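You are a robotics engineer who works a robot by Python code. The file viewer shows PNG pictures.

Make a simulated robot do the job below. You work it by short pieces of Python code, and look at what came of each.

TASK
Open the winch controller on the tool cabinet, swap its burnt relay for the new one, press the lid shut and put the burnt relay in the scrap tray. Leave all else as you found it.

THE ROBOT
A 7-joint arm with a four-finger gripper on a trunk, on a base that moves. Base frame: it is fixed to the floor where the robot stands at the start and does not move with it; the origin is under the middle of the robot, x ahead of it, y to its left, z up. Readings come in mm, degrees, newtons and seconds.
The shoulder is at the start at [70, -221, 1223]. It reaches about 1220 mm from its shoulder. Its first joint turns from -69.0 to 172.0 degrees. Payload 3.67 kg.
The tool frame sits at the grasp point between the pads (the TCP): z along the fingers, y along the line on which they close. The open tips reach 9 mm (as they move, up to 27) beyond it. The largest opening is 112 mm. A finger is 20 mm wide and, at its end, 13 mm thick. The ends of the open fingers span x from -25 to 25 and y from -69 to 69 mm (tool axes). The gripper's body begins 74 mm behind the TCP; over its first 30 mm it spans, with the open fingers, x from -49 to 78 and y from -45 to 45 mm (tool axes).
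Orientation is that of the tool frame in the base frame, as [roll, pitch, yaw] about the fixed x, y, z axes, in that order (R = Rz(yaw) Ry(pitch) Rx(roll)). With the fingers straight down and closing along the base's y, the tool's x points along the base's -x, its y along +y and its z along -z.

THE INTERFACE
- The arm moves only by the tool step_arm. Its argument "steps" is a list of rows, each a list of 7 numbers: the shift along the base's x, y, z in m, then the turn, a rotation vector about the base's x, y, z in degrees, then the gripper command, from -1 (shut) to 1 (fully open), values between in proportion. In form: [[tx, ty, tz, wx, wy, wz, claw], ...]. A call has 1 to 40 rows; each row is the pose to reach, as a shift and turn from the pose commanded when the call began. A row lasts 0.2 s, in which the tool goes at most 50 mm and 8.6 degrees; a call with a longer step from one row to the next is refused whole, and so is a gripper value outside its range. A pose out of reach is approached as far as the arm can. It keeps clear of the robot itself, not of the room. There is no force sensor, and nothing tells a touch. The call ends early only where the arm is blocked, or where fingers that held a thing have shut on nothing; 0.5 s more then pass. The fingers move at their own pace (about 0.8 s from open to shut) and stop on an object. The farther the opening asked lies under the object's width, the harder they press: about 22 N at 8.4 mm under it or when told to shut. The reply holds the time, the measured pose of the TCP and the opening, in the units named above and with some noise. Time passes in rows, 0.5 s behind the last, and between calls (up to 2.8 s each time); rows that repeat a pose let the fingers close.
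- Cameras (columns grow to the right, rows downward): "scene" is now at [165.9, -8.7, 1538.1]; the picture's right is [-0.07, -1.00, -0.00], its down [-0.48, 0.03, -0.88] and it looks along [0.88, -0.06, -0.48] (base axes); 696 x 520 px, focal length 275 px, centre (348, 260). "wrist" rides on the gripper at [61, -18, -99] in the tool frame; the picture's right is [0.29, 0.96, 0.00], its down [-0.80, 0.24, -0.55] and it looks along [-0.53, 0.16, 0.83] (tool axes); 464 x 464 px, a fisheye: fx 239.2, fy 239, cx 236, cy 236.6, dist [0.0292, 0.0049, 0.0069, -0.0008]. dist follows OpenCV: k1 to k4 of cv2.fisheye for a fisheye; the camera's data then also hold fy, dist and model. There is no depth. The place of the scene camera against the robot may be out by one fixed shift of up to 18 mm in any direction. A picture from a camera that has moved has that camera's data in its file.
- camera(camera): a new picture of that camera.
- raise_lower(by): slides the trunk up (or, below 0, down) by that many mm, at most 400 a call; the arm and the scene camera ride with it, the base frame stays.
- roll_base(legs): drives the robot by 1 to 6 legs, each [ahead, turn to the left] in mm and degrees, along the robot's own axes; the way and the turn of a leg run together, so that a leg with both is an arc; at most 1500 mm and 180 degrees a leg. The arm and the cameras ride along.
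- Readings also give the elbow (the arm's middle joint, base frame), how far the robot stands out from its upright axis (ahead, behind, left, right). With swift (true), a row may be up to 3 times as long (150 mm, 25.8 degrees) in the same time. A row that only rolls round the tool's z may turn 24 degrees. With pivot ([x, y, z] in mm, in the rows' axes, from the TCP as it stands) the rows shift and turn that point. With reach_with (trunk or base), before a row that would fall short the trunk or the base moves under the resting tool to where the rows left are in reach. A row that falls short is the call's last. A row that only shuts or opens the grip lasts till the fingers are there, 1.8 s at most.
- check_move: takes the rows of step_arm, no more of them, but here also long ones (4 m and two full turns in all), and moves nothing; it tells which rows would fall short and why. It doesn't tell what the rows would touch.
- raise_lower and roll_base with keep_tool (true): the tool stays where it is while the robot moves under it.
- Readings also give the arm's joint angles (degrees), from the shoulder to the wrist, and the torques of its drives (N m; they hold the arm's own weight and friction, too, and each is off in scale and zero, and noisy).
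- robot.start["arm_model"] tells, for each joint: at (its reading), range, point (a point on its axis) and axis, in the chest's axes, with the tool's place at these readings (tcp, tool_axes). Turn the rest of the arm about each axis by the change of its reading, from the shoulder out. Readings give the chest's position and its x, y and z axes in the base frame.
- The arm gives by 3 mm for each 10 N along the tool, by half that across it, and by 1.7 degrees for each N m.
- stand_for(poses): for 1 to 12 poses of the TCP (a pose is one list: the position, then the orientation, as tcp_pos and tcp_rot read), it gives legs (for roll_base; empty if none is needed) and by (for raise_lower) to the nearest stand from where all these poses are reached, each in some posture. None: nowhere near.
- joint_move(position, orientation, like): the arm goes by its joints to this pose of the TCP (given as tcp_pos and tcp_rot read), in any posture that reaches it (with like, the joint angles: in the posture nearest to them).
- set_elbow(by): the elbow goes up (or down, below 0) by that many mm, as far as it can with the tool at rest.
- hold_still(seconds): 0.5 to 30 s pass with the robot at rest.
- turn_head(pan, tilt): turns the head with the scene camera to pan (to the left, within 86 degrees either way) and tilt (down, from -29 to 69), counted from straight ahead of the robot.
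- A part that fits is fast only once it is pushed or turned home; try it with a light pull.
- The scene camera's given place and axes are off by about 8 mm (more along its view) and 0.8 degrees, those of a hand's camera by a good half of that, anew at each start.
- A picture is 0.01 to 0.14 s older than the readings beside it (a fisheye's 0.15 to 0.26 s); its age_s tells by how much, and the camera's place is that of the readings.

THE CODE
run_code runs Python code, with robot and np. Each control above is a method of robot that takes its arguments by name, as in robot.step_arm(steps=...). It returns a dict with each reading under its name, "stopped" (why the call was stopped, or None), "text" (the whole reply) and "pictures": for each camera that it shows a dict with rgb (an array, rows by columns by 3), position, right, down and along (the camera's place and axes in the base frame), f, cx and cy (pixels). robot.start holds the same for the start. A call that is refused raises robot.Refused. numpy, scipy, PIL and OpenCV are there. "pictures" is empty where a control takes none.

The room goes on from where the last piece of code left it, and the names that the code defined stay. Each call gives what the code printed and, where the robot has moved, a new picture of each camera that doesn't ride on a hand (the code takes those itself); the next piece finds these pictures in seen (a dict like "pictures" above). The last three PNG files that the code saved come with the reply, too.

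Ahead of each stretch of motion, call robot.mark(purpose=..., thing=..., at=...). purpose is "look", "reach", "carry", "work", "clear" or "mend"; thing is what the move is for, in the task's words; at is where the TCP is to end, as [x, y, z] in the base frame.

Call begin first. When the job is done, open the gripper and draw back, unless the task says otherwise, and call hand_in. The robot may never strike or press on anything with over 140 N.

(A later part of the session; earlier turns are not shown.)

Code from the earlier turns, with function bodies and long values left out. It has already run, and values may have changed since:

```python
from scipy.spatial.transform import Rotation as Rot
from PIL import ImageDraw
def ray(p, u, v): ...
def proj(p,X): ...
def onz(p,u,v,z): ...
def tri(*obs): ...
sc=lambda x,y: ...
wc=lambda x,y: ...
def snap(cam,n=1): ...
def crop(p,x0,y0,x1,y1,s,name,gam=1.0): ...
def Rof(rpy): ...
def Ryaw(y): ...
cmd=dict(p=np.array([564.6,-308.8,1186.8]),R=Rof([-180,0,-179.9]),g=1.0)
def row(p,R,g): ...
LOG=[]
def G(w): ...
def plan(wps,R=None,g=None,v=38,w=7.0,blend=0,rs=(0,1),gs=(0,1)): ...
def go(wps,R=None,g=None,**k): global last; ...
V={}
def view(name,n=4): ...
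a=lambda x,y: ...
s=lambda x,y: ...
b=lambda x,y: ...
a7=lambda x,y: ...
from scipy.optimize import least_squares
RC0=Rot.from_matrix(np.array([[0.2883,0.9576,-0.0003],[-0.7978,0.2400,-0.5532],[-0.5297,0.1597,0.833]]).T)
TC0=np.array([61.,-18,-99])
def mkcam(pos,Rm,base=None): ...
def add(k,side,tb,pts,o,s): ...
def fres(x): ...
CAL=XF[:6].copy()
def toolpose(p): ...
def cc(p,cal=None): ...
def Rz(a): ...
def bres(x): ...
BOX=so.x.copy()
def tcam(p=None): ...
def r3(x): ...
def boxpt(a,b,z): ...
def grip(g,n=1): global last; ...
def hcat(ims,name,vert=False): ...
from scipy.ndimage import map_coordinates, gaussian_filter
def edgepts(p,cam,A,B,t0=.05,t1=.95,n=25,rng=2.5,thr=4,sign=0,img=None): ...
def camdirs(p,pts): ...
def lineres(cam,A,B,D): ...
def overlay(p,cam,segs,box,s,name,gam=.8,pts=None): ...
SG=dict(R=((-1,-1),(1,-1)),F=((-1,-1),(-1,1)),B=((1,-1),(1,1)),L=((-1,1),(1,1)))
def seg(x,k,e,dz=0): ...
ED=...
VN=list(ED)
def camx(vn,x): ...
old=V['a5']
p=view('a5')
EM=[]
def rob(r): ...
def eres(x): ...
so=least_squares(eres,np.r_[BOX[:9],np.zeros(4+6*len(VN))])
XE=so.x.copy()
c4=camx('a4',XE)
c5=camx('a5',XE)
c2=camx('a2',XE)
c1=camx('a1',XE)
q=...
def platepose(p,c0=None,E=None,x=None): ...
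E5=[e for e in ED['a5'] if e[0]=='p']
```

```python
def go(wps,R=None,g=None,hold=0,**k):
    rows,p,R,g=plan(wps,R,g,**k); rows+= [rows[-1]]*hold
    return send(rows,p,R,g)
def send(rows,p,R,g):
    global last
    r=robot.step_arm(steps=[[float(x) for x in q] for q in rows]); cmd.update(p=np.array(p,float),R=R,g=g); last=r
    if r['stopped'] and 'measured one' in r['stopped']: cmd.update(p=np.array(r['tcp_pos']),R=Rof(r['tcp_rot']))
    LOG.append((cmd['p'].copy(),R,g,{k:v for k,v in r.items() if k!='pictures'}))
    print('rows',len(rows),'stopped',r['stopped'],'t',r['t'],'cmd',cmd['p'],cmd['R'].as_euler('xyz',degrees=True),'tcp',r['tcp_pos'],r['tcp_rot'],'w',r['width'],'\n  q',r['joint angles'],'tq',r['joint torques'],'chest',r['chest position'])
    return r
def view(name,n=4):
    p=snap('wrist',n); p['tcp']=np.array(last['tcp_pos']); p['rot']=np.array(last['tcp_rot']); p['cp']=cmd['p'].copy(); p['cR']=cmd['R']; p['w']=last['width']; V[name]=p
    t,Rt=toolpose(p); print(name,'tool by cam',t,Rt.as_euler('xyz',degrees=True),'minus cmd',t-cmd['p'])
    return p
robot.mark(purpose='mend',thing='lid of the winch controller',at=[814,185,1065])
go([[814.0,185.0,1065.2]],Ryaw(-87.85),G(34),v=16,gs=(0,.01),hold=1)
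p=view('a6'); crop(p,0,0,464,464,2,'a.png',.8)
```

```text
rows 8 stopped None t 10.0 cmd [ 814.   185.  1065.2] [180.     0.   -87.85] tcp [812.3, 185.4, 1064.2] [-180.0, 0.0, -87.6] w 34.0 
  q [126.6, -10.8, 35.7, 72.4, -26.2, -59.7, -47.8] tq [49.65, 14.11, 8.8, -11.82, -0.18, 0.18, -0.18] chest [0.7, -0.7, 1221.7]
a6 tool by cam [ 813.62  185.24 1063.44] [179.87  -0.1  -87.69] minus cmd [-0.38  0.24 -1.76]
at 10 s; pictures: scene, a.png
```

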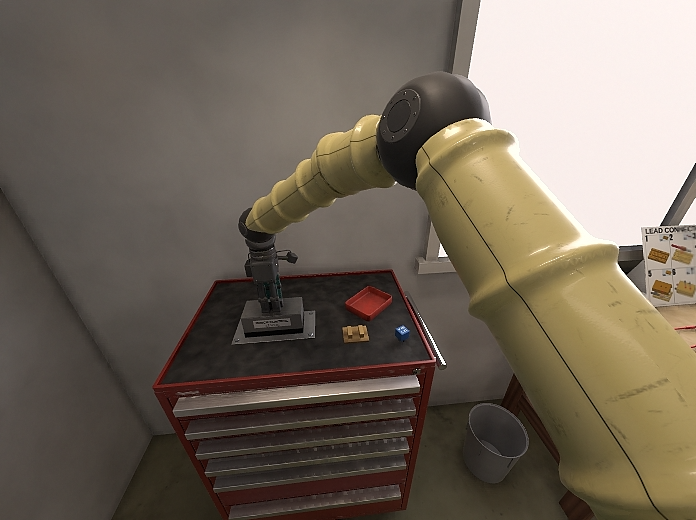

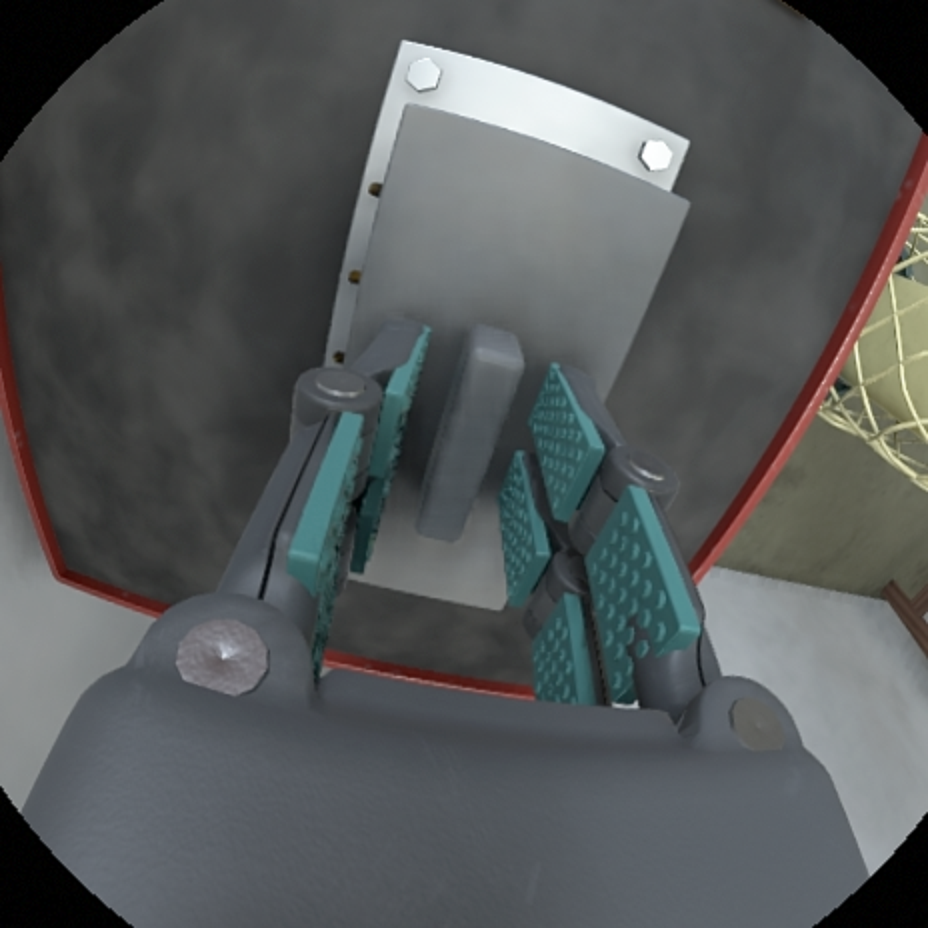

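```python
def fitpose(p,c0,E,x,dof=3,it=2,d0=None,rng=4):
    # rigid offset of the model (shift, turn about its centre) seen from camera c0
    d=np.zeros(6) if d0 is None else np.array(d0,float)
    ctr=np.array([x[0],x[1],x[8] if E[0][0]=='l' else x[5]])
    T=lambda S,d:[Rot.from_rotvec(d[3:],degrees=True).apply(s-ctr)+ctr+d[:3] for s in S]
    for i in range(it):
        M=[(k,e,camdirs(p,edgepts(p,c0,*T(seg(x,k,e),d),t0,t1,n=max(5,int(30*(t1-t0))),rng=rng if i==0 else 2))) for k,e,t0,t1 in E]
        sg={3:[1e-3]*3,4:[1e-3,1e-3,5],6:[2,2,5]}[dof]
        f=lambda d:np.concatenate([rob(lineres(c0,*T(seg(x,k,e),d),D)/.25) for k,e,D in M]+[d[3:]/sg])
        so=least_squares(f,d); d=so.x
    return d,round(float(np.median(np.abs(so.fun))*.25),2)
EP=[e for e in ED['a3'] if e[0]=='p']; EL=[e for e in ED['a4'] if e[0]=='l']
for n in('a3','a4','a6'): print(n,'plate',fitpose(V[n],cc(V[n]),EP,XE,4),'lid',fitpose(V[n],cc(V[n]),EL,XE,4))
LIDP=cmd['p'].copy(); LIDR=cmd['R']
robot.mark(purpose='work',thing='lid of the winch controller',at=[814,185,1077])
rows=[[0,0,0,0,0,0,-1]]*2+[[0,0,z/1000,0,0,0,-1] for z in (1,2.5,4,6,8,10,11.5,12)]
send(rows,LIDP+[0,0,12],LIDR,-1)
p=view('a7'); crop(p,0,0,464,464,2,'a.png',.8)
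```

```text
a3 plate (array([-0.15,  1.15, -3.18,  0.  ,  0.  , -0.11]), 0.02) lid (array([-0.21,  0.93, -3.02,  0.  , -0.  , -0.01]), 0.09)
a4 plate (array([-0.11,  0.88, -0.87,  0.  ,  0.  , -0.16]), 0.03) lid (array([-0.17,  0.63, -0.66,  0.  , -0.  , -0.08]), 0.08)
a6 plate (array([ 0.78,  1.11, -2.98,  0.  ,  0.  , -0.05]), 0.03) lid (array([ 0.63,  0.79, -1.62,  0.  ,  0.  ,  0.18]), 0.1)
rows 10 stopped None t 12.7 cmd [ 814.   185.  1077.2] [180.     0.   -87.85] tcp [815.5, 185.1, 1077.1] [179.9, 0.0, -87.6] w 14.0 
  q [127.3, -10.6, 36.0, 72.3, -25.9, -60.5, -48.0] tq [50.09, 14.08, 9.35, -12.34, -0.06, 0.1, -0.16] chest [0.7, -0.8, 1221.7]
a7 tool by cam [ 814.95  185.79 1076.27] [179.9   -0.06 -87.66] minus cmd [ 0.95  0.79 -0.93]
at 13 s; pictures: scene, a.png
```

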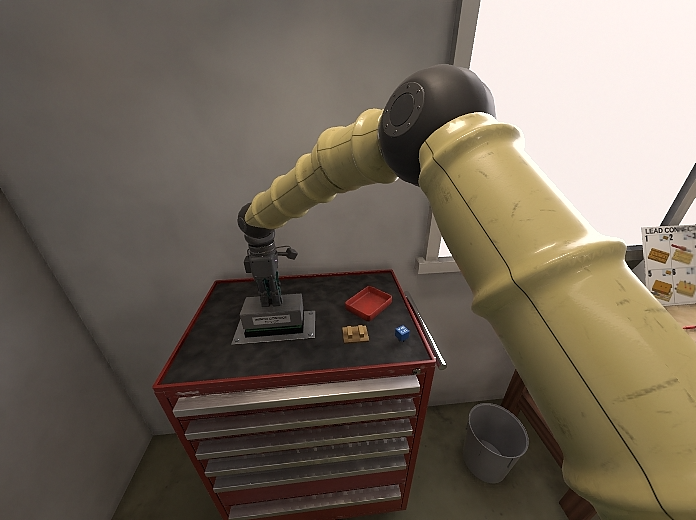

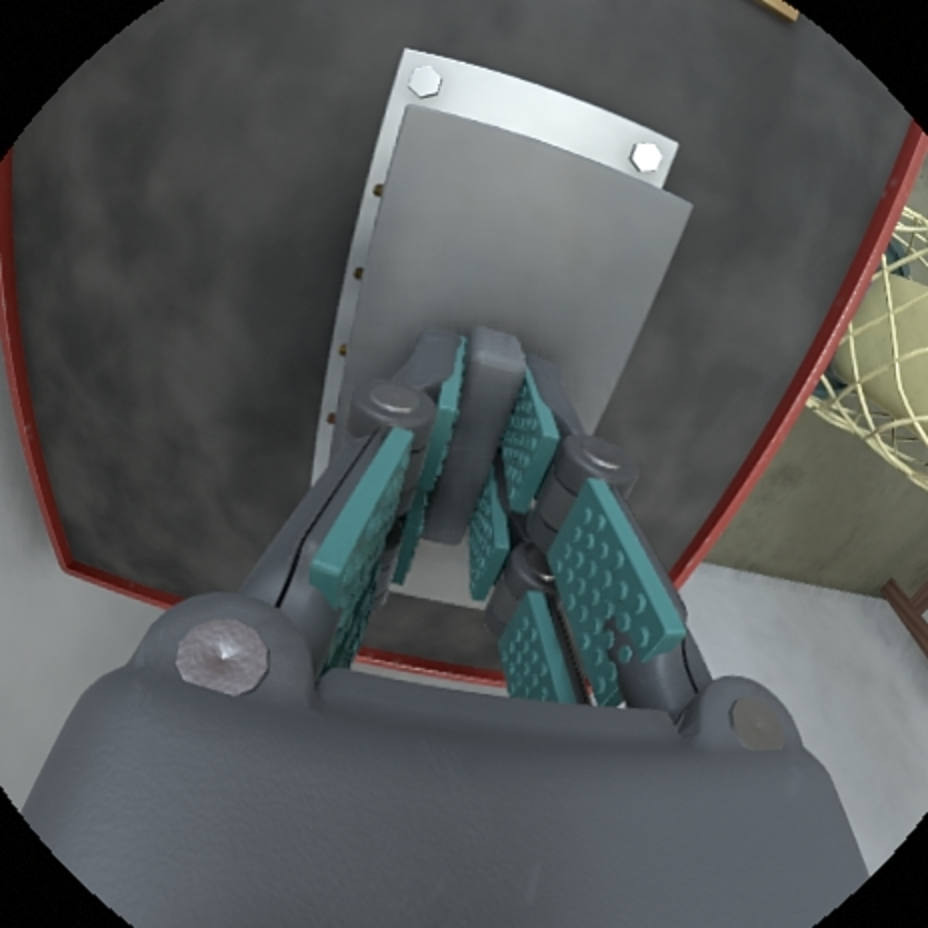

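```python
def lidinhand(p,dof=4):
    t0=np.array([XE[0],XE[1],1063.]);R0=Ryaw(-90+XE[2])
    c=mkcam(t0+R0.apply(TC0+CAL[:3]),R0*Rot.from_rotvec(CAL[3:6],degrees=True)*RC0,p)
    return fitpose(p,c,EL,XE,dof)
print('a4',lidinhand(V['a4']),'a6',lidinhand(V['a6']),'a7',lidinhand(V['a7']))
print('plate',fitpose(V['a7'],cc(V['a7']),EP,XE,4))
S2=snap('scene',4); i0=crop(S2,225,280,325,350,10,'b.png',.7)
robot.mark(purpose='carry',thing='lid of the winch controller',at=[938,140,1046])
go([LIDP+[0,0,36]],v=6)
p=view('a8'); crop(p,0,0,464,464,2,'a.png',.8); print(lidinhand(p))
S2=snap('scene',4); i1=crop(S2,225,280,325,350,10,'b.png',.7); hcat([i0,i1],'b.png',True)
```

```text
a4 (array([ 0.54, -1.32, -0.75,  0.  ,  0.  , -0.17]), 0.11) a6 (array([ 1.08, -0.57, -2.03,  0.  ,  0.  , -0.06]), 0.11) a7 (array([ 0.58, -0.24, -1.14,  0.  , -0.  , -0.1 ]), 0.1)
plate (array([ 2.46,  2.24, -1.  ,  0.  ,  0.  , -0.02]), 0.02)
rows 7 stopped None t 14.3 cmd [ 814.   185.  1101.2] [180.     0.   -87.85] tcp [812.7, 184.7, 1100.0] [-180.0, 0.0, -87.6] w 14.0 
  q [128.6, -10.2, 36.6, 71.8, -25.3, -62.3, -48.4] tq [50.09, 14.45, 9.0, -12.7, -0.09, 0.09, -0.19] chest [0.6, -0.8, 1221.7]
a8 tool by cam [ 812.18  183.87 1099.75] [179.9   -0.08 -87.7 ] minus cmd [-1.82 -1.13 -1.45]
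(array([ 0.7 , -0.25, -0.67, -0.  , -0.  ,  0.28]), 0.19)
at 14 s; pictures: scene, a.png, b.png
```

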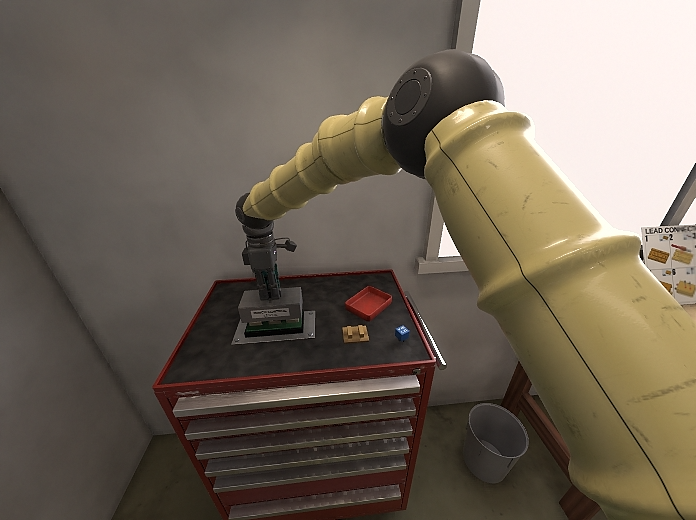

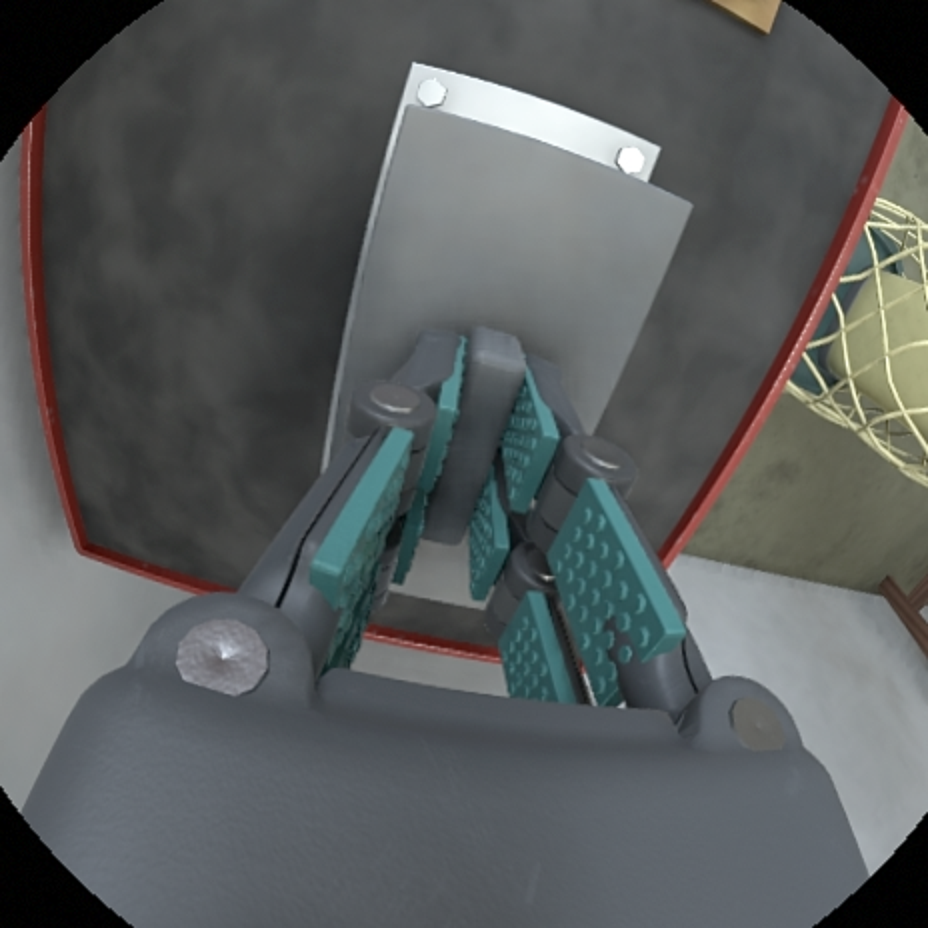

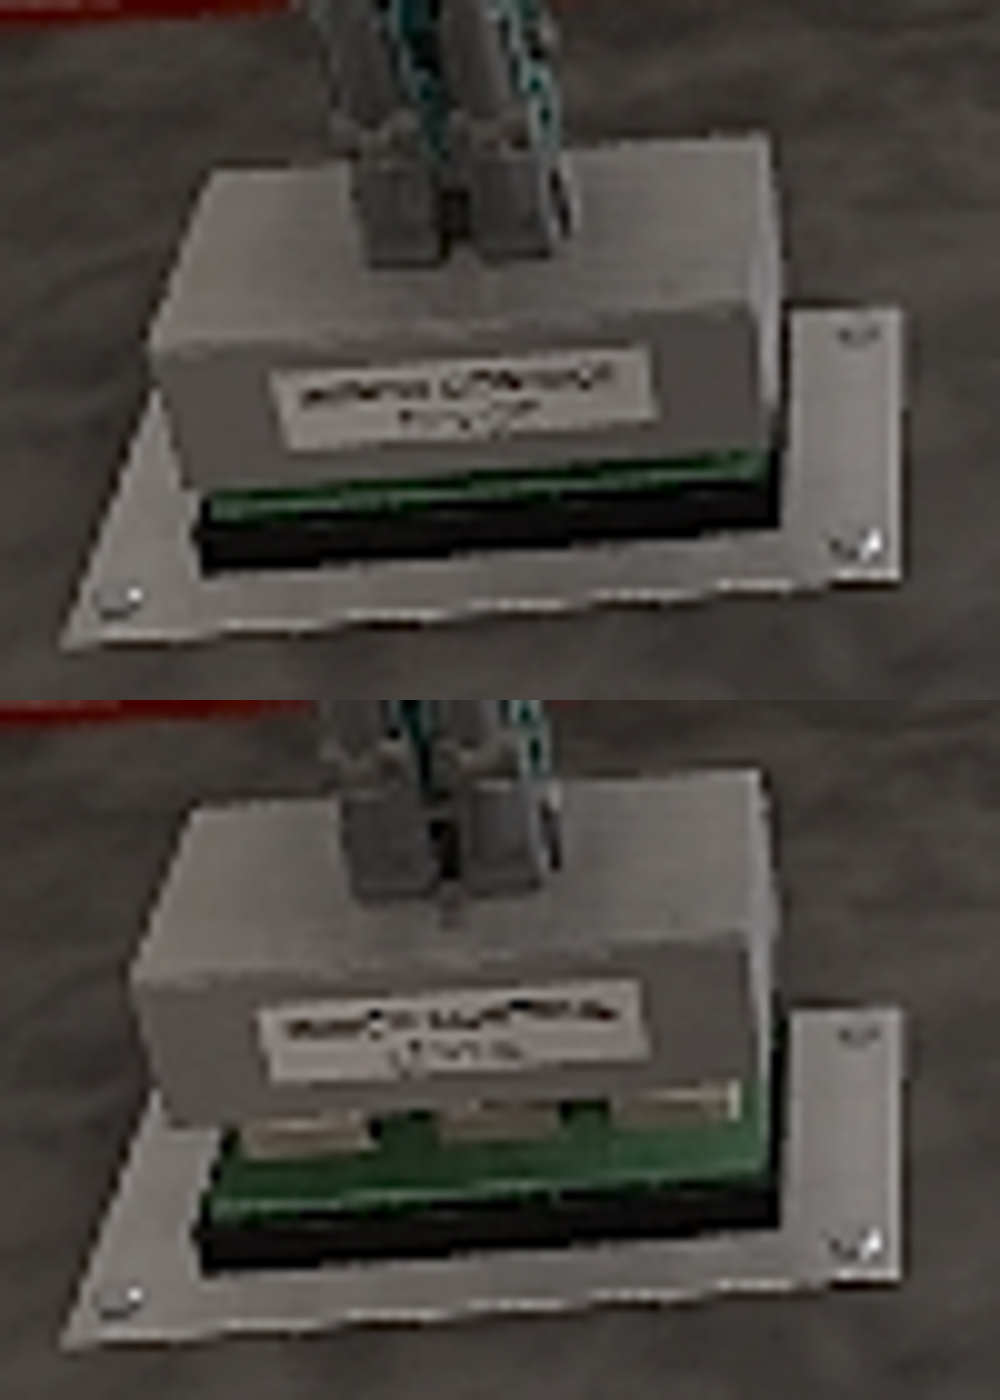

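```python
LIDPARK=np.array([940,140,1041.8])
wps=[[814,185,1146],[940,140,1146],LIDPARK+[0,0,7]]
rows,p_,R_,g_=plan(wps,v=26,blend=28)
rows+=[row(LIDPARK+[0,0,3],LIDR,-1),row(LIDPARK+[0,0,.7],LIDR,-1),row(LIDPARK,LIDR,-1)]
c=robot.check_move(steps=rows)['text']; print(c)
if 'every row is in reach' in c:
    send(rows,LIDPARK,LIDR,-1)
    p=view('b1'); crop(p,0,0,464,464,2.5,'a.png',.8); print(lidinhand(p))
    S2=snap('scene',4); crop(S2,225,260,345,350,10,'b.png',.7)
```

```text
every row is in reach
rows 15 stopped None t 17.5 cmd [ 940.   140.  1041.8] [180.     0.   -87.85] tcp [938.3, 139.8, 1040.0] [-180.0, 0.0, -87.6] w 14.0 
  q [113.5, -10.9, 33.2, 48.3, -28.0, -70.0, -58.1] tq [58.47, 8.84, 8.07, -12.72, -0.2, 0.05, -0.19] chest [0.8, -0.8, 1221.7]
b1 tool by cam [ 938.8   141.25 1040.37] [179.99  -0.03 -87.66] minus cmd [-1.2   1.25 -1.43]
(array([-0.  , -0.32, -0.9 ,  0.  , -0.  ,  0.18]), 0.05)
at 18 s; pictures: scene, a.png, b.png
```

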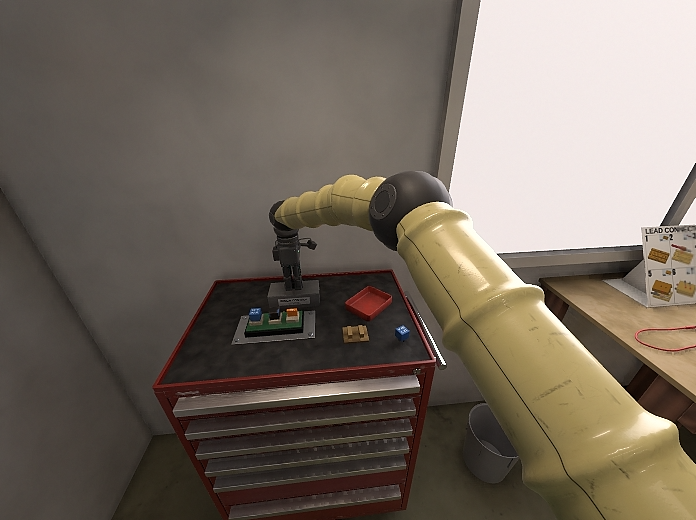

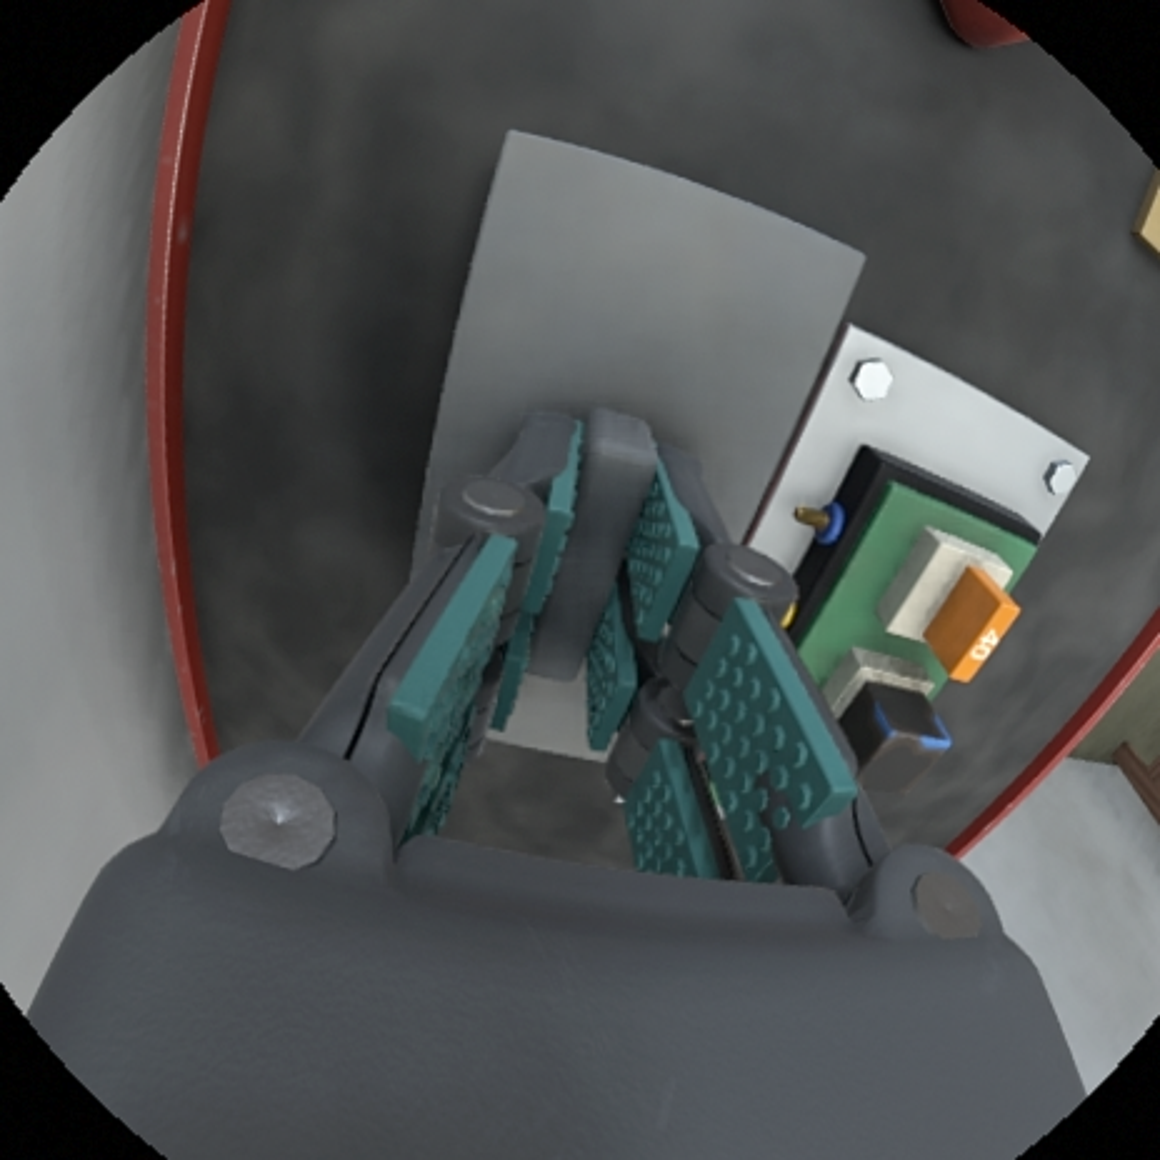

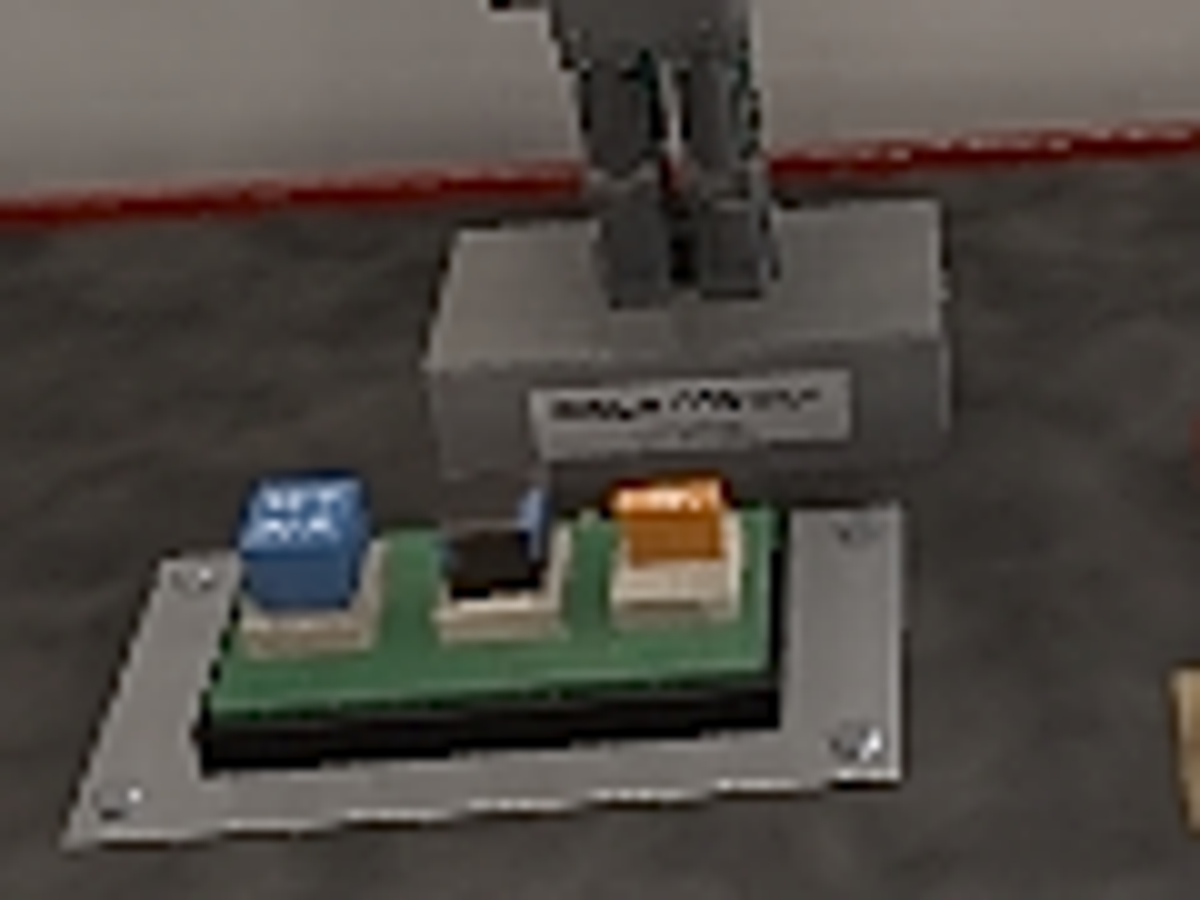

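```python
robot.mark(purpose='clear',thing='lid of the winch controller',at=[940,140,1090])
grip(G(50))
p=view('b2'); print(lidinhand(p))
robot.mark(purpose='reach',thing='burnt relay',at=[814,184,1035])
def ease(rows,frac=.25):
    a=np.array(rows[-2]) if len(rows)>1 else np.r_[np.zeros(6),cmd['g']]; b=np.array(rows[-1]); m=b+(a-b)*frac; m[6]=b[6]
    return rows[:-1]+[list(m),list(b)]
def goe(wps,R=None,g=None,**k):
    rows,p,R,g=plan(wps,R,g,**k); return send(ease(rows,.12),p,R,g)
goe([[940,140,1092],[814,184,1085]],v=28,blend=20)
p=view('b3'); crop(p,0,0,464,464,2.5,'a.png',.8); crop(p,170,60,340,280,5.5,'b.png',.8)
```

```text
grip None t 18.3 [938.6, 139.6, 1039.6] [179.9, 0.0, -87.6] w 49.4 tq [57.85, 8.59, 7.84, -12.34, -0.13, 0.16, -0.13]
b2 tool by cam [ 939.04  140.95 1040.08] [179.96  -0.03 -87.66] minus cmd [-0.96  0.95 -1.72]
(array([-0.15,  0.  , -0.76,  0.  ,  0.  ,  0.13]), 0.07)
rows 10 stopped None t 20.6 cmd [ 814.  184. 1085.] [180.     0.   -87.85] tcp [812.9, 184.6, 1084.6] [-180.0, 0.0, -87.6] w 49.4 
  q [127.6, -10.1, 36.6, 72.2, -26.3, -61.2, -47.8] tq [49.28, 13.84, 9.44, -12.08, -0.02, 0.1, -0.19] chest [0.6, -1.0, 1221.6]
b3 tool by cam [ 813.46  185.22 1086.14] [179.97  -0.06 -87.74] minus cmd [-0.54  1.22  1.14]
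at 21 s; pictures: scene, a.png, b.png
```

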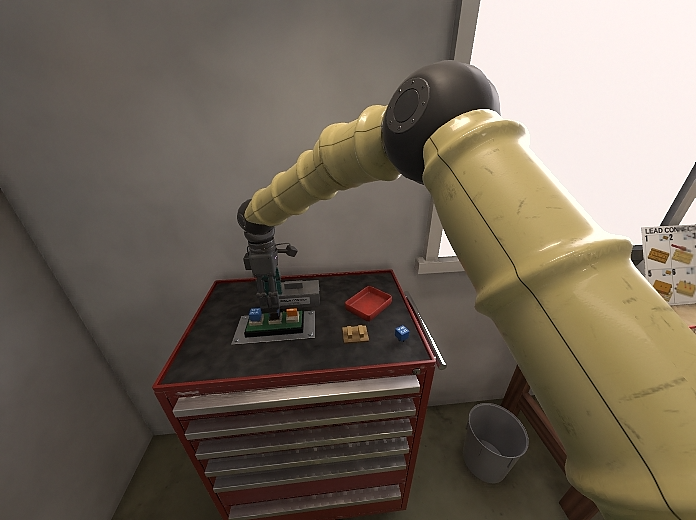

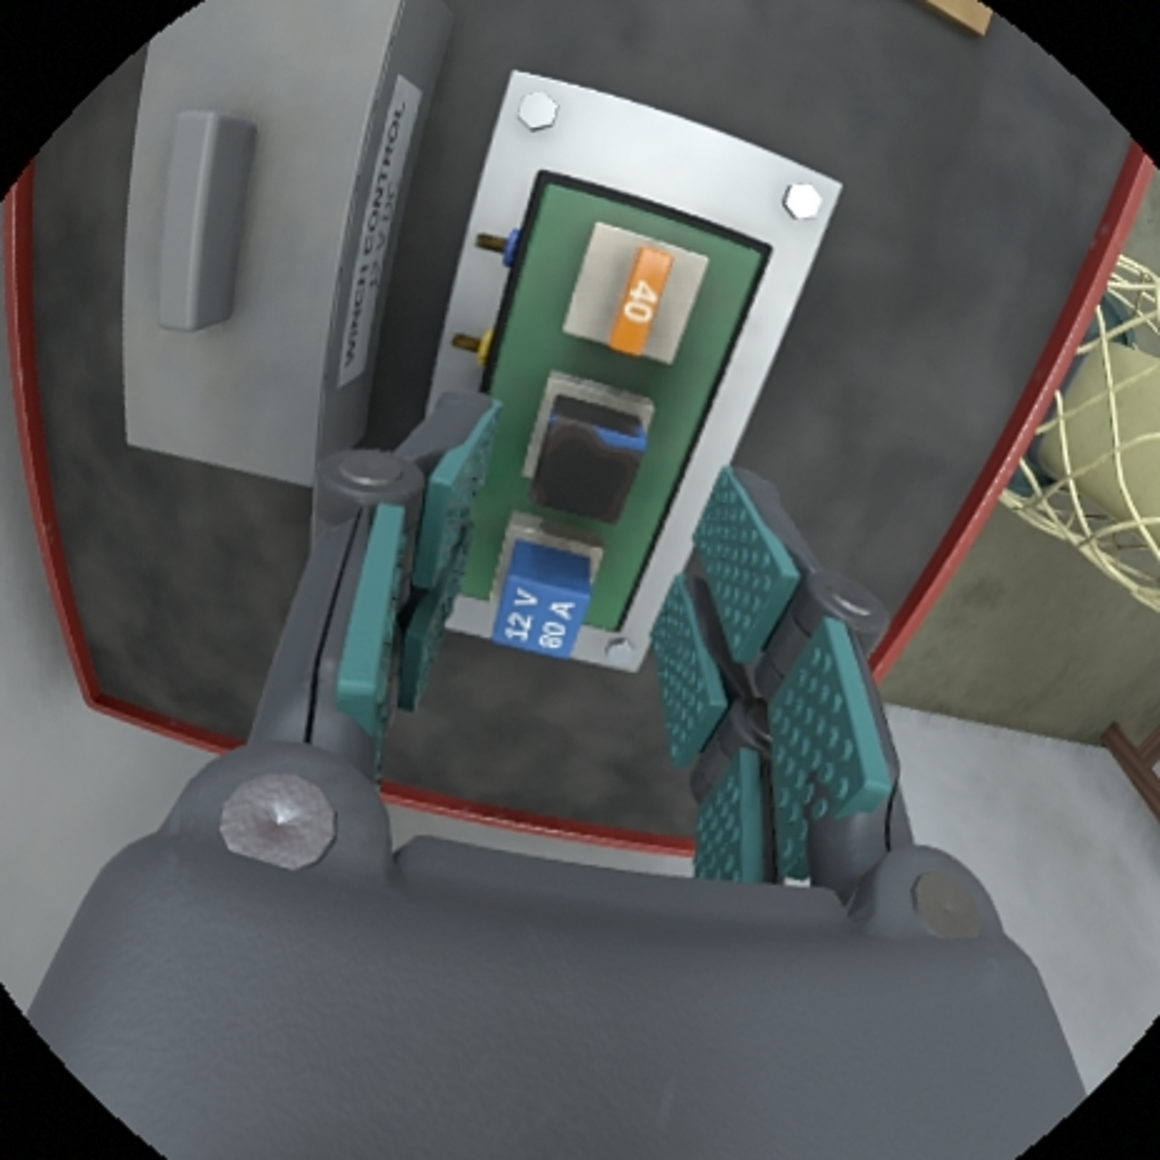

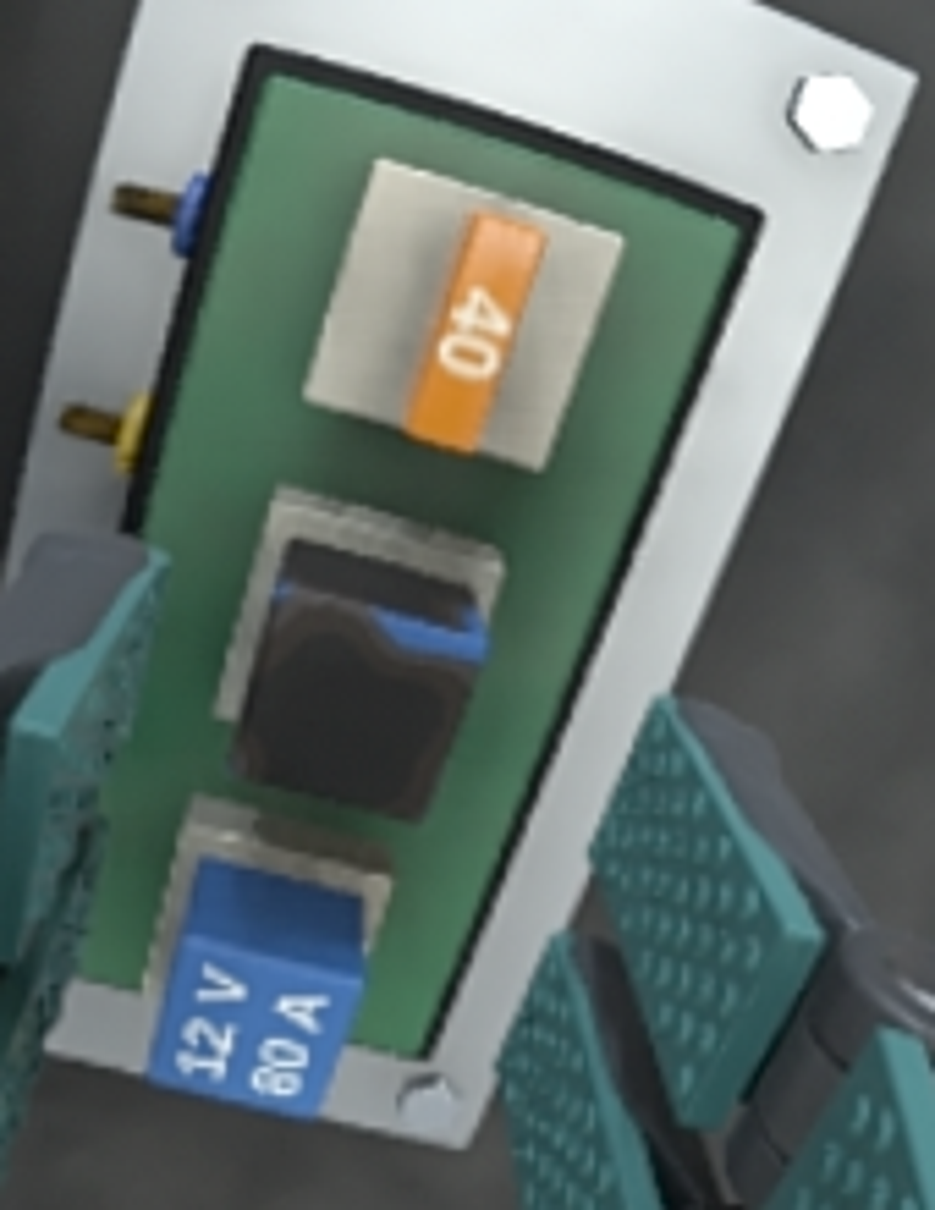

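```python
def tobox(X): return Rz(-XE[2]).apply(np.array(X)-[XE[0],XE[1],0])
def frombox(X): return Rz(XE[2]).apply(np.array(X,float))+[XE[0],XE[1],0]
def camR(c): return Rot.from_matrix(np.c_[c['right'],c['down'],c['along']])
CM={}
def locate(vn,E,dof=4):
    p=V[vn]; c=cc(p); d,e=fitpose(p,c,E,XE,dof); ctr=np.array([XE[0],XE[1],XE[5]]); Ri=Rot.from_rotvec(d[3:],degrees=True).inv()
    c2=mkcam(Ri.apply(c['position']-ctr-d[:3])+ctr,Ri*camR(c),p); CM[vn]=c2
    Rt=camR(c2)*(Rot.from_rotvec(CAL[3:6],degrees=True)*RC0).inv(); t=c2['position']-Rt.apply(TC0+CAL[:3]); c2['t']=t; c2['Rt']=Rt
    print(vn,'fit',d,e,'tool',t,Rt.as_euler('xyz',degrees=True),'minus cmd',t-p['cp'],'box',tobox(t)); return c2
locate('a4',EP);locate('a6',EP);locate('a7',EP)
locate('b3',[('p','R',.05,.95),('p','F',.02,.45),('p','F',.9,.98),('p','B',.02,.45),('p','L',.02,.3),('p','L',.8,.95)])
locate('b2',[('p','R',.05,.95),('p','F',.02,.2),('p','B',.02,.3)])
crop(V['b2'],300,120,450,330,6,'a.png',.7)
```

```text
a4 fit [-0.11  0.88 -0.87  0.    0.   -0.16] 0.03 tool [ 813.45  185.   1064.03] [179.9   -0.16 -87.68] minus cmd [-0.65 -1.2  -0.47] box [  -0.42    1.22 1064.03]
a6 fit [ 0.78  1.11 -2.98  0.    0.   -0.05] 0.03 tool [ 812.85  184.12 1066.42] [179.87  -0.1  -87.64] minus cmd [-1.15 -0.88  1.22] box [  -1.05    0.37 1066.42]
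a7 fit [ 2.46  2.24 -1.    0.    0.   -0.02] 0.02 tool [ 812.48  183.55 1077.27] [179.9   -0.06 -87.64] minus cmd [-1.52 -1.45  0.07] box [  -1.44   -0.19 1077.27]
b3 fit [-0.5   2.56  0.77  0.    0.   -0.03] 0.1 tool [ 813.96  182.66 1085.37] [179.97  -0.06 -87.71] minus cmd [-0.04 -1.34  0.37] box [   0.     -1.14 1085.37]
b2 fit [-1.37  2.26 -1.64 -0.   -0.    0.25] 0.08 tool [ 940.22  138.16 1041.72] [179.96  -0.03 -87.91] minus cmd [ 0.22 -1.84 -0.08] box [ 124.55  -50.24 1041.72]
at 21 s; pictures: a.png
```

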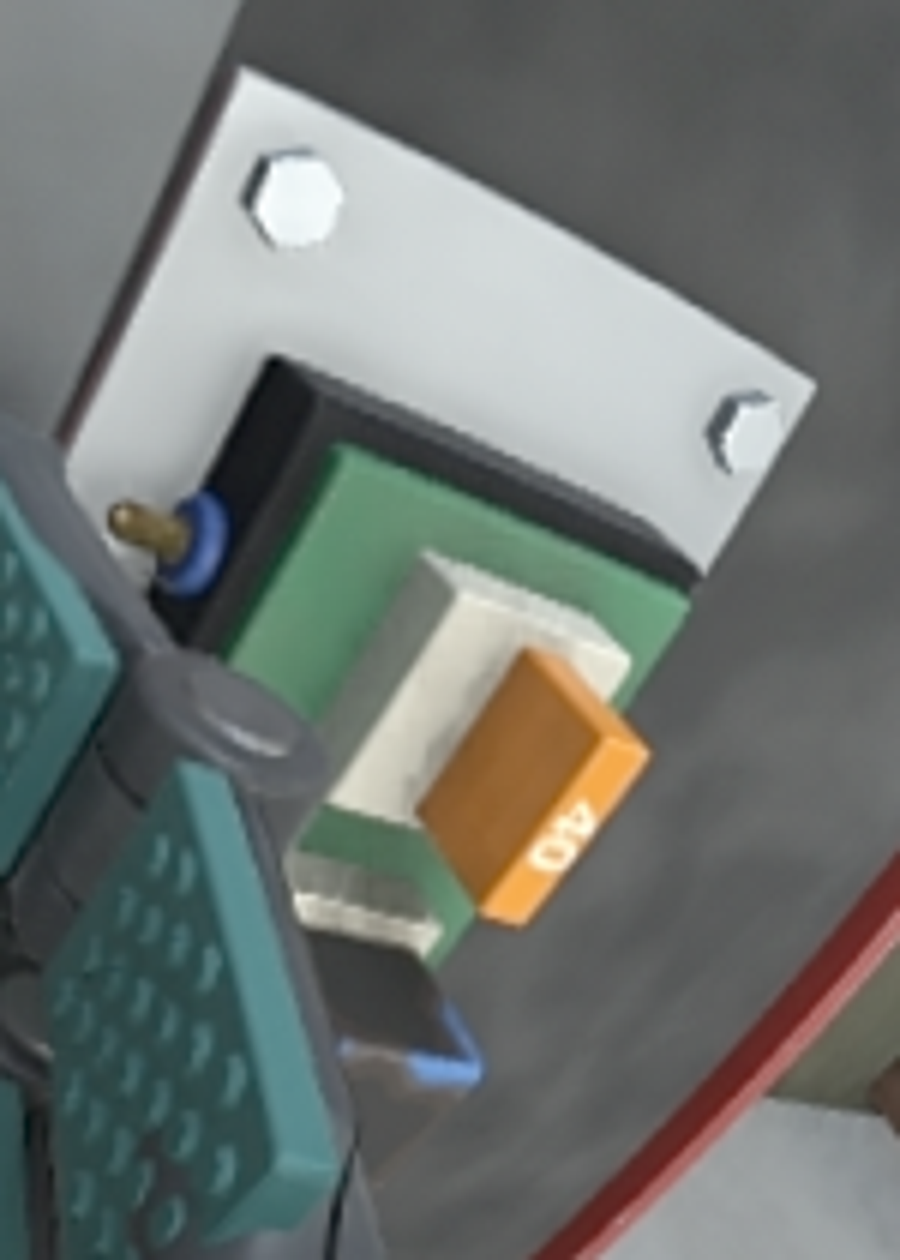

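```python
locate('b1',[('p','R',.05,.95),('p','F',.02,.2),('p','B',.02,.3)])
B2=lambda x,y:(CM['b2'],300+x/6,120+y/6); B3=lambda x,y:(CM['b3'],170+x/5.5,60+y/5.5); B1=lambda x,y:(CM['b1'],x/2.5,y/2.5)
def tb(n,*o): X,e=tri(*o); print(n,tobox(X),e)
tb('relay top FR',B2(480,1088),B3(487,662))
tb('relay top BR',B2(342,1048),B3(272,598))
tb('relay top FL',B1(902,790),B3(425,824))
tb('sock top FR',B2(445,930),B3(505,566))
tb('sock top BR',B2(299,893),B3(272,503))
tb('fsock BR',B2(458,592),B3(377,156))
tb('fsock FR',B2(634,661),B3(626,236))
tb('fuse FL',B2(522,926),B3(475,455))
tb('pcb BR',B2(340,447),B3(272,73))
tb('pcb FR',B2(691,603),B3(742,226))
tb('base BR',B2(325,395),B3(251,42))
crop(V['b1'],320,240,400,330,10,'a.png',.7)
```

```text
b1 fit [-0.9   1.68 -1.85 -0.    0.    0.19] 0.02 tool [ 939.55  139.15 1042.22] [179.99  -0.03 -87.85] minus cmd [-0.45 -0.85  0.42] box [ 123.92  -49.22 1042.22]
relay top FR [ -13.97  -13.28 1026.12] [0.3, 0.3]
relay top BR [  13.99  -14.25 1025.2 ] [0.7, 0.7]
relay top FL [ -14.56   13.43 1021.47] [0.3, 0.3]
sock top FR [-16.97 -19.58 999.05] [0.3, 0.3]
sock top BR [  17.07  -21.23 1003.33] [1.2, 1.2]
fsock BR [ 17.66 -69.48 998.34] [0.4, 0.4]
fsock FR [-17.22 -69.81 998.76] [0.3, 0.3]
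fuse FL [  -4.69  -37.46 1020.83] [0.2, 0.2]
pcb BR [ 35.25 -77.58 984.39] [0.2, 0.2]
pcb FR [-35.06 -77.8  986.22] [0.3, 0.3]
base BR [ 39.42 -81.99 981.68] [0.4, 0.4]
at 21 s; pictures: a.png
```

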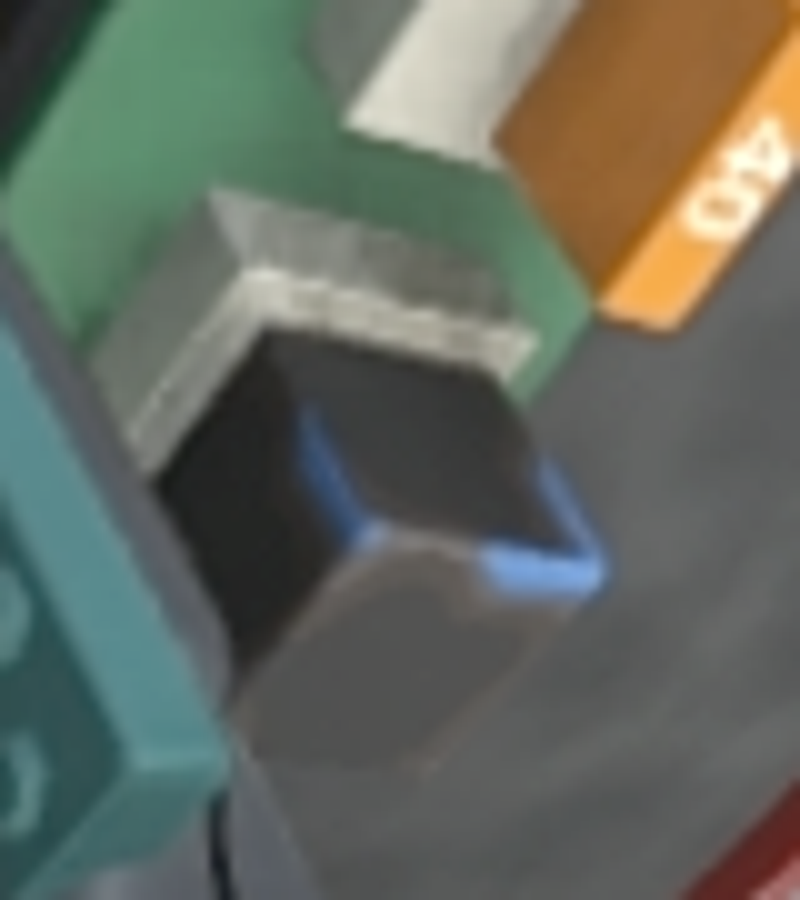

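```python
for n,q,z in (('pcbFL',(418,1055),985),('baseFL',(434,1061),981.5),('sockBL',(217,716),999),('sockBR',(272,503),999),('sockFR',(505,566),999),('rFL',(425,824),1025),('rBL',(230,776),1025),('rBR',(272,598),1025),('rFR',(487,662),1025),('gBL',(147,1080),1025),('gFL',(316,1123),1025),('gFR',(362,979),1025),('gBR',(180,930),1025)):
    print(n,tobox(onz(*B3(*q),z)))
OFF=np.array([-.6,-1.2,.3])
RELP=frombox([0,-.9,1030])-OFF
robot.mark(purpose='reach',thing='burnt relay',at=RELP.round().tolist())
goe([RELP],Ryaw(-88.05),G(46),v=18)
p=view('b4'); crop(p,0,0,464,464,2.5,'a.png',.8)
locate('b4',[('p','R',.05,.95),('p','F',.02,.4),('p','B',.02,.45)])
```

```text
pcbFL [-35.99  77.66 985.  ]
baseFL [-40.36  80.64 981.5 ]
sockBL [ 16.95  15.29 999.  ]
sockBR [ 17.57 -19.02 999.  ]
sockFR [-17.08 -19.81 999.  ]
rFL [ -13.99   11.43 1025.  ]
rBL [  13.22   12.08 1025.  ]
rBR [  14.28  -13.53 1025.  ]
rFR [ -14.32  -13.24 1025.  ]
gBL [  13.45   66.23 1025.  ]
gFL [ -14.11   66.76 1025.  ]
gFR [ -13.13   38.28 1025.  ]
gBR [  14.32   37.78 1025.  ]
rows 7 stopped None t 22.2 cmd [ 814.55  184.1  1029.7 ] [-180.      0.    -88.05] tcp [813.9, 185.1, 1028.2] [179.9, -0.1, -88.2] w 46.7 
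  q [124.5, -11.2, 34.8, 72.9, -27.0, -57.2, -46.9] tq [50.99, 13.0, 8.77, -11.05, -0.19, 0.19, -0.1] chest [0.6, -0.8, 1221.6]
b4 tool by cam [ 814.41  184.82 1029.29] [180.    -0.1  -88.22] minus cmd [-0.14  0.73 -0.41]
b4 fit [ 0.11  2.42 -1.21 -0.    0.   -0.06] 0.03 tool [ 814.3   182.41 1030.5 ] [180.    -0.1  -88.16] minus cmd [-0.24 -1.69  0.8 ] box [   0.34   -1.4  1030.5 ]
at 22 s; pictures: scene, a.png
```

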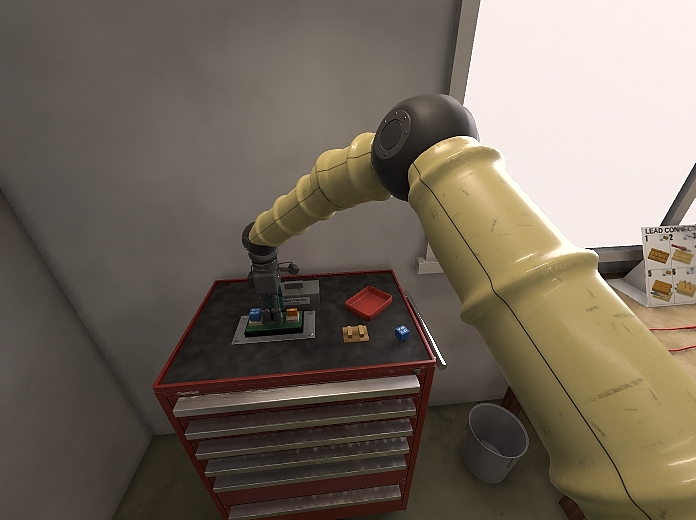

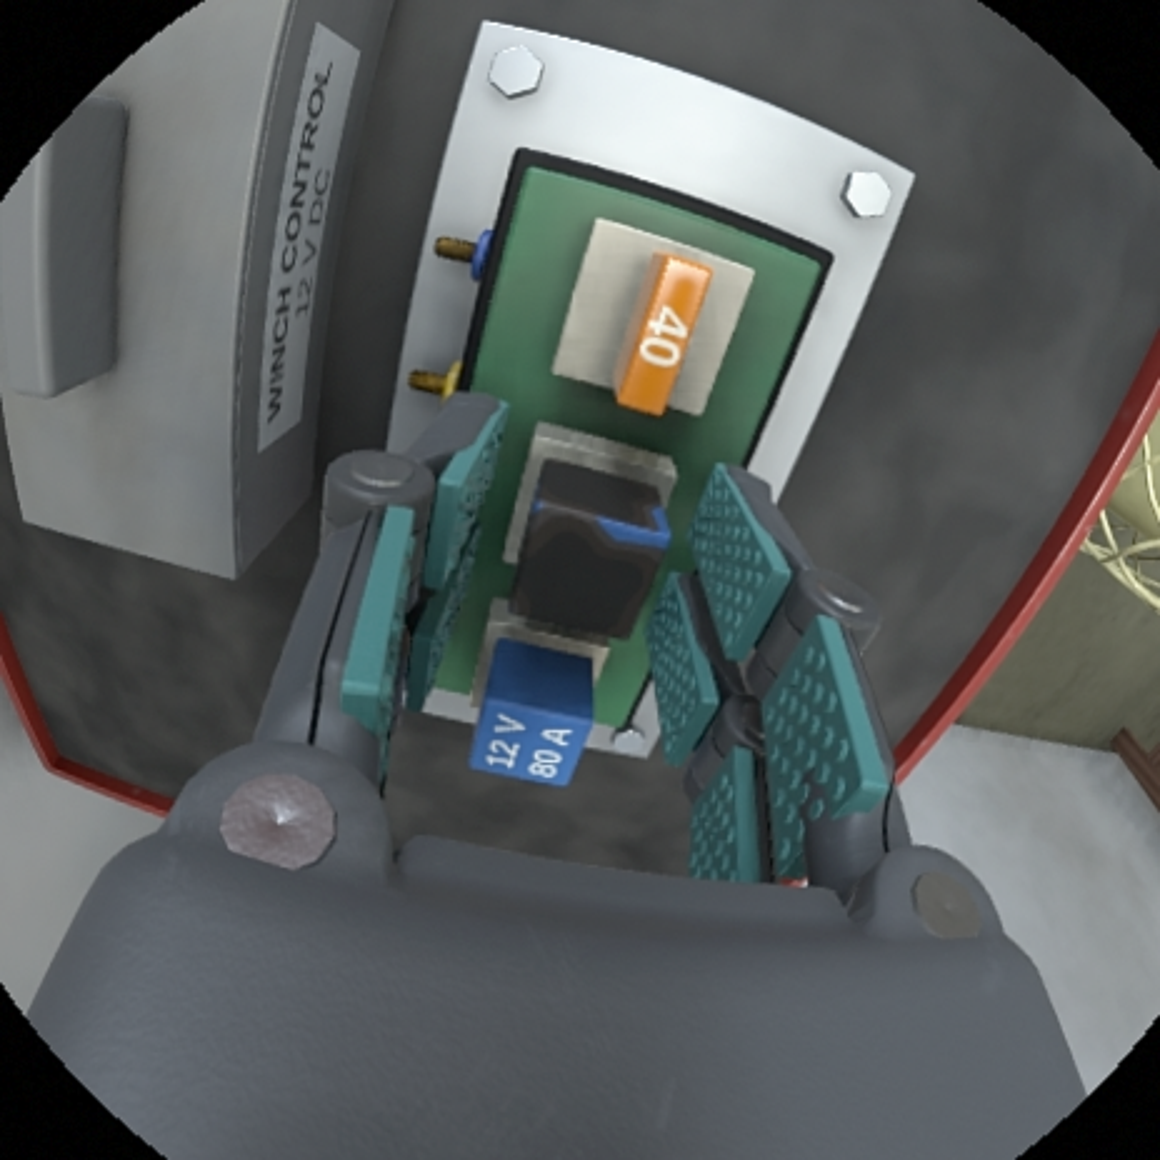

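```python
RELR=cmd['R']
robot.mark(purpose='work',thing='burnt relay',at=(RELP+[0,0,16]).round().tolist())
grip(-1,2)
p=view('b5'); locate('b5',[('p','R',.05,.95),('p','F',.02,.4),('p','B',.02,.45)])
rows=[[0,0,z/1000,0,0,0,-1] for z in (1,2.5,4,5.5,7,8.5,10,12,14,15.5,16)]
send(rows,RELP+[0,0,16],RELR,-1)
p=view('b6'); locate('b6',[('p','R',.05,.95),('p','F',.02,.4),('p','B',.02,.45)])
hcat([crop(V[n],160,120,320,330,4.5,'a.png',.7) for n in('b5','b6')],'a.png')
```

```text
grip None t 23.6 [814.2, 185.1, 1028.0] [179.9, -0.1, -88.2] w 28.0 tq [52.11, 13.98, 8.82, -12.88, -0.29, 0.21, -0.14]
b5 tool by cam [ 814.74  184.72 1029.1 ] [179.96  -0.1  -88.21] minus cmd [ 0.2   0.63 -0.6 ]
b5 fit [ 1.12  1.38 -0.64 -0.    0.   -0.05] 0.01 tool [ 813.62  183.34 1029.75] [179.96  -0.1  -88.16] minus cmd [-0.92 -0.76  0.05] box [  -0.31   -0.44 1029.75]
rows 11 stopped None t 26.2 cmd [ 814.55  184.1  1045.7 ] [-180.      0.    -88.05] tcp [813.8, 184.6, 1045.9] [179.9, 0.0, -88.2] w 28.0 
  q [125.5, -11.0, 35.3, 72.7, -26.6, -58.3, -47.1] tq [50.18, 13.14, 8.7, -11.94, -0.08, 0.07, -0.19] chest [0.8, -0.8, 1221.6]
b6 tool by cam [ 814.69  183.78 1045.67] [179.9   -0.06 -88.18] minus cmd [ 0.14 -0.31 -0.03]
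b6 fit [ 1.2   0.57 -1.3   0.    0.   -0.01] 0.02 tool [ 813.49  183.21 1046.97] [179.9   -0.06 -88.16] minus cmd [-1.05 -0.89  1.27] box [  -0.44   -0.57 1046.97]
at 26 s; pictures: scene, a.png
```

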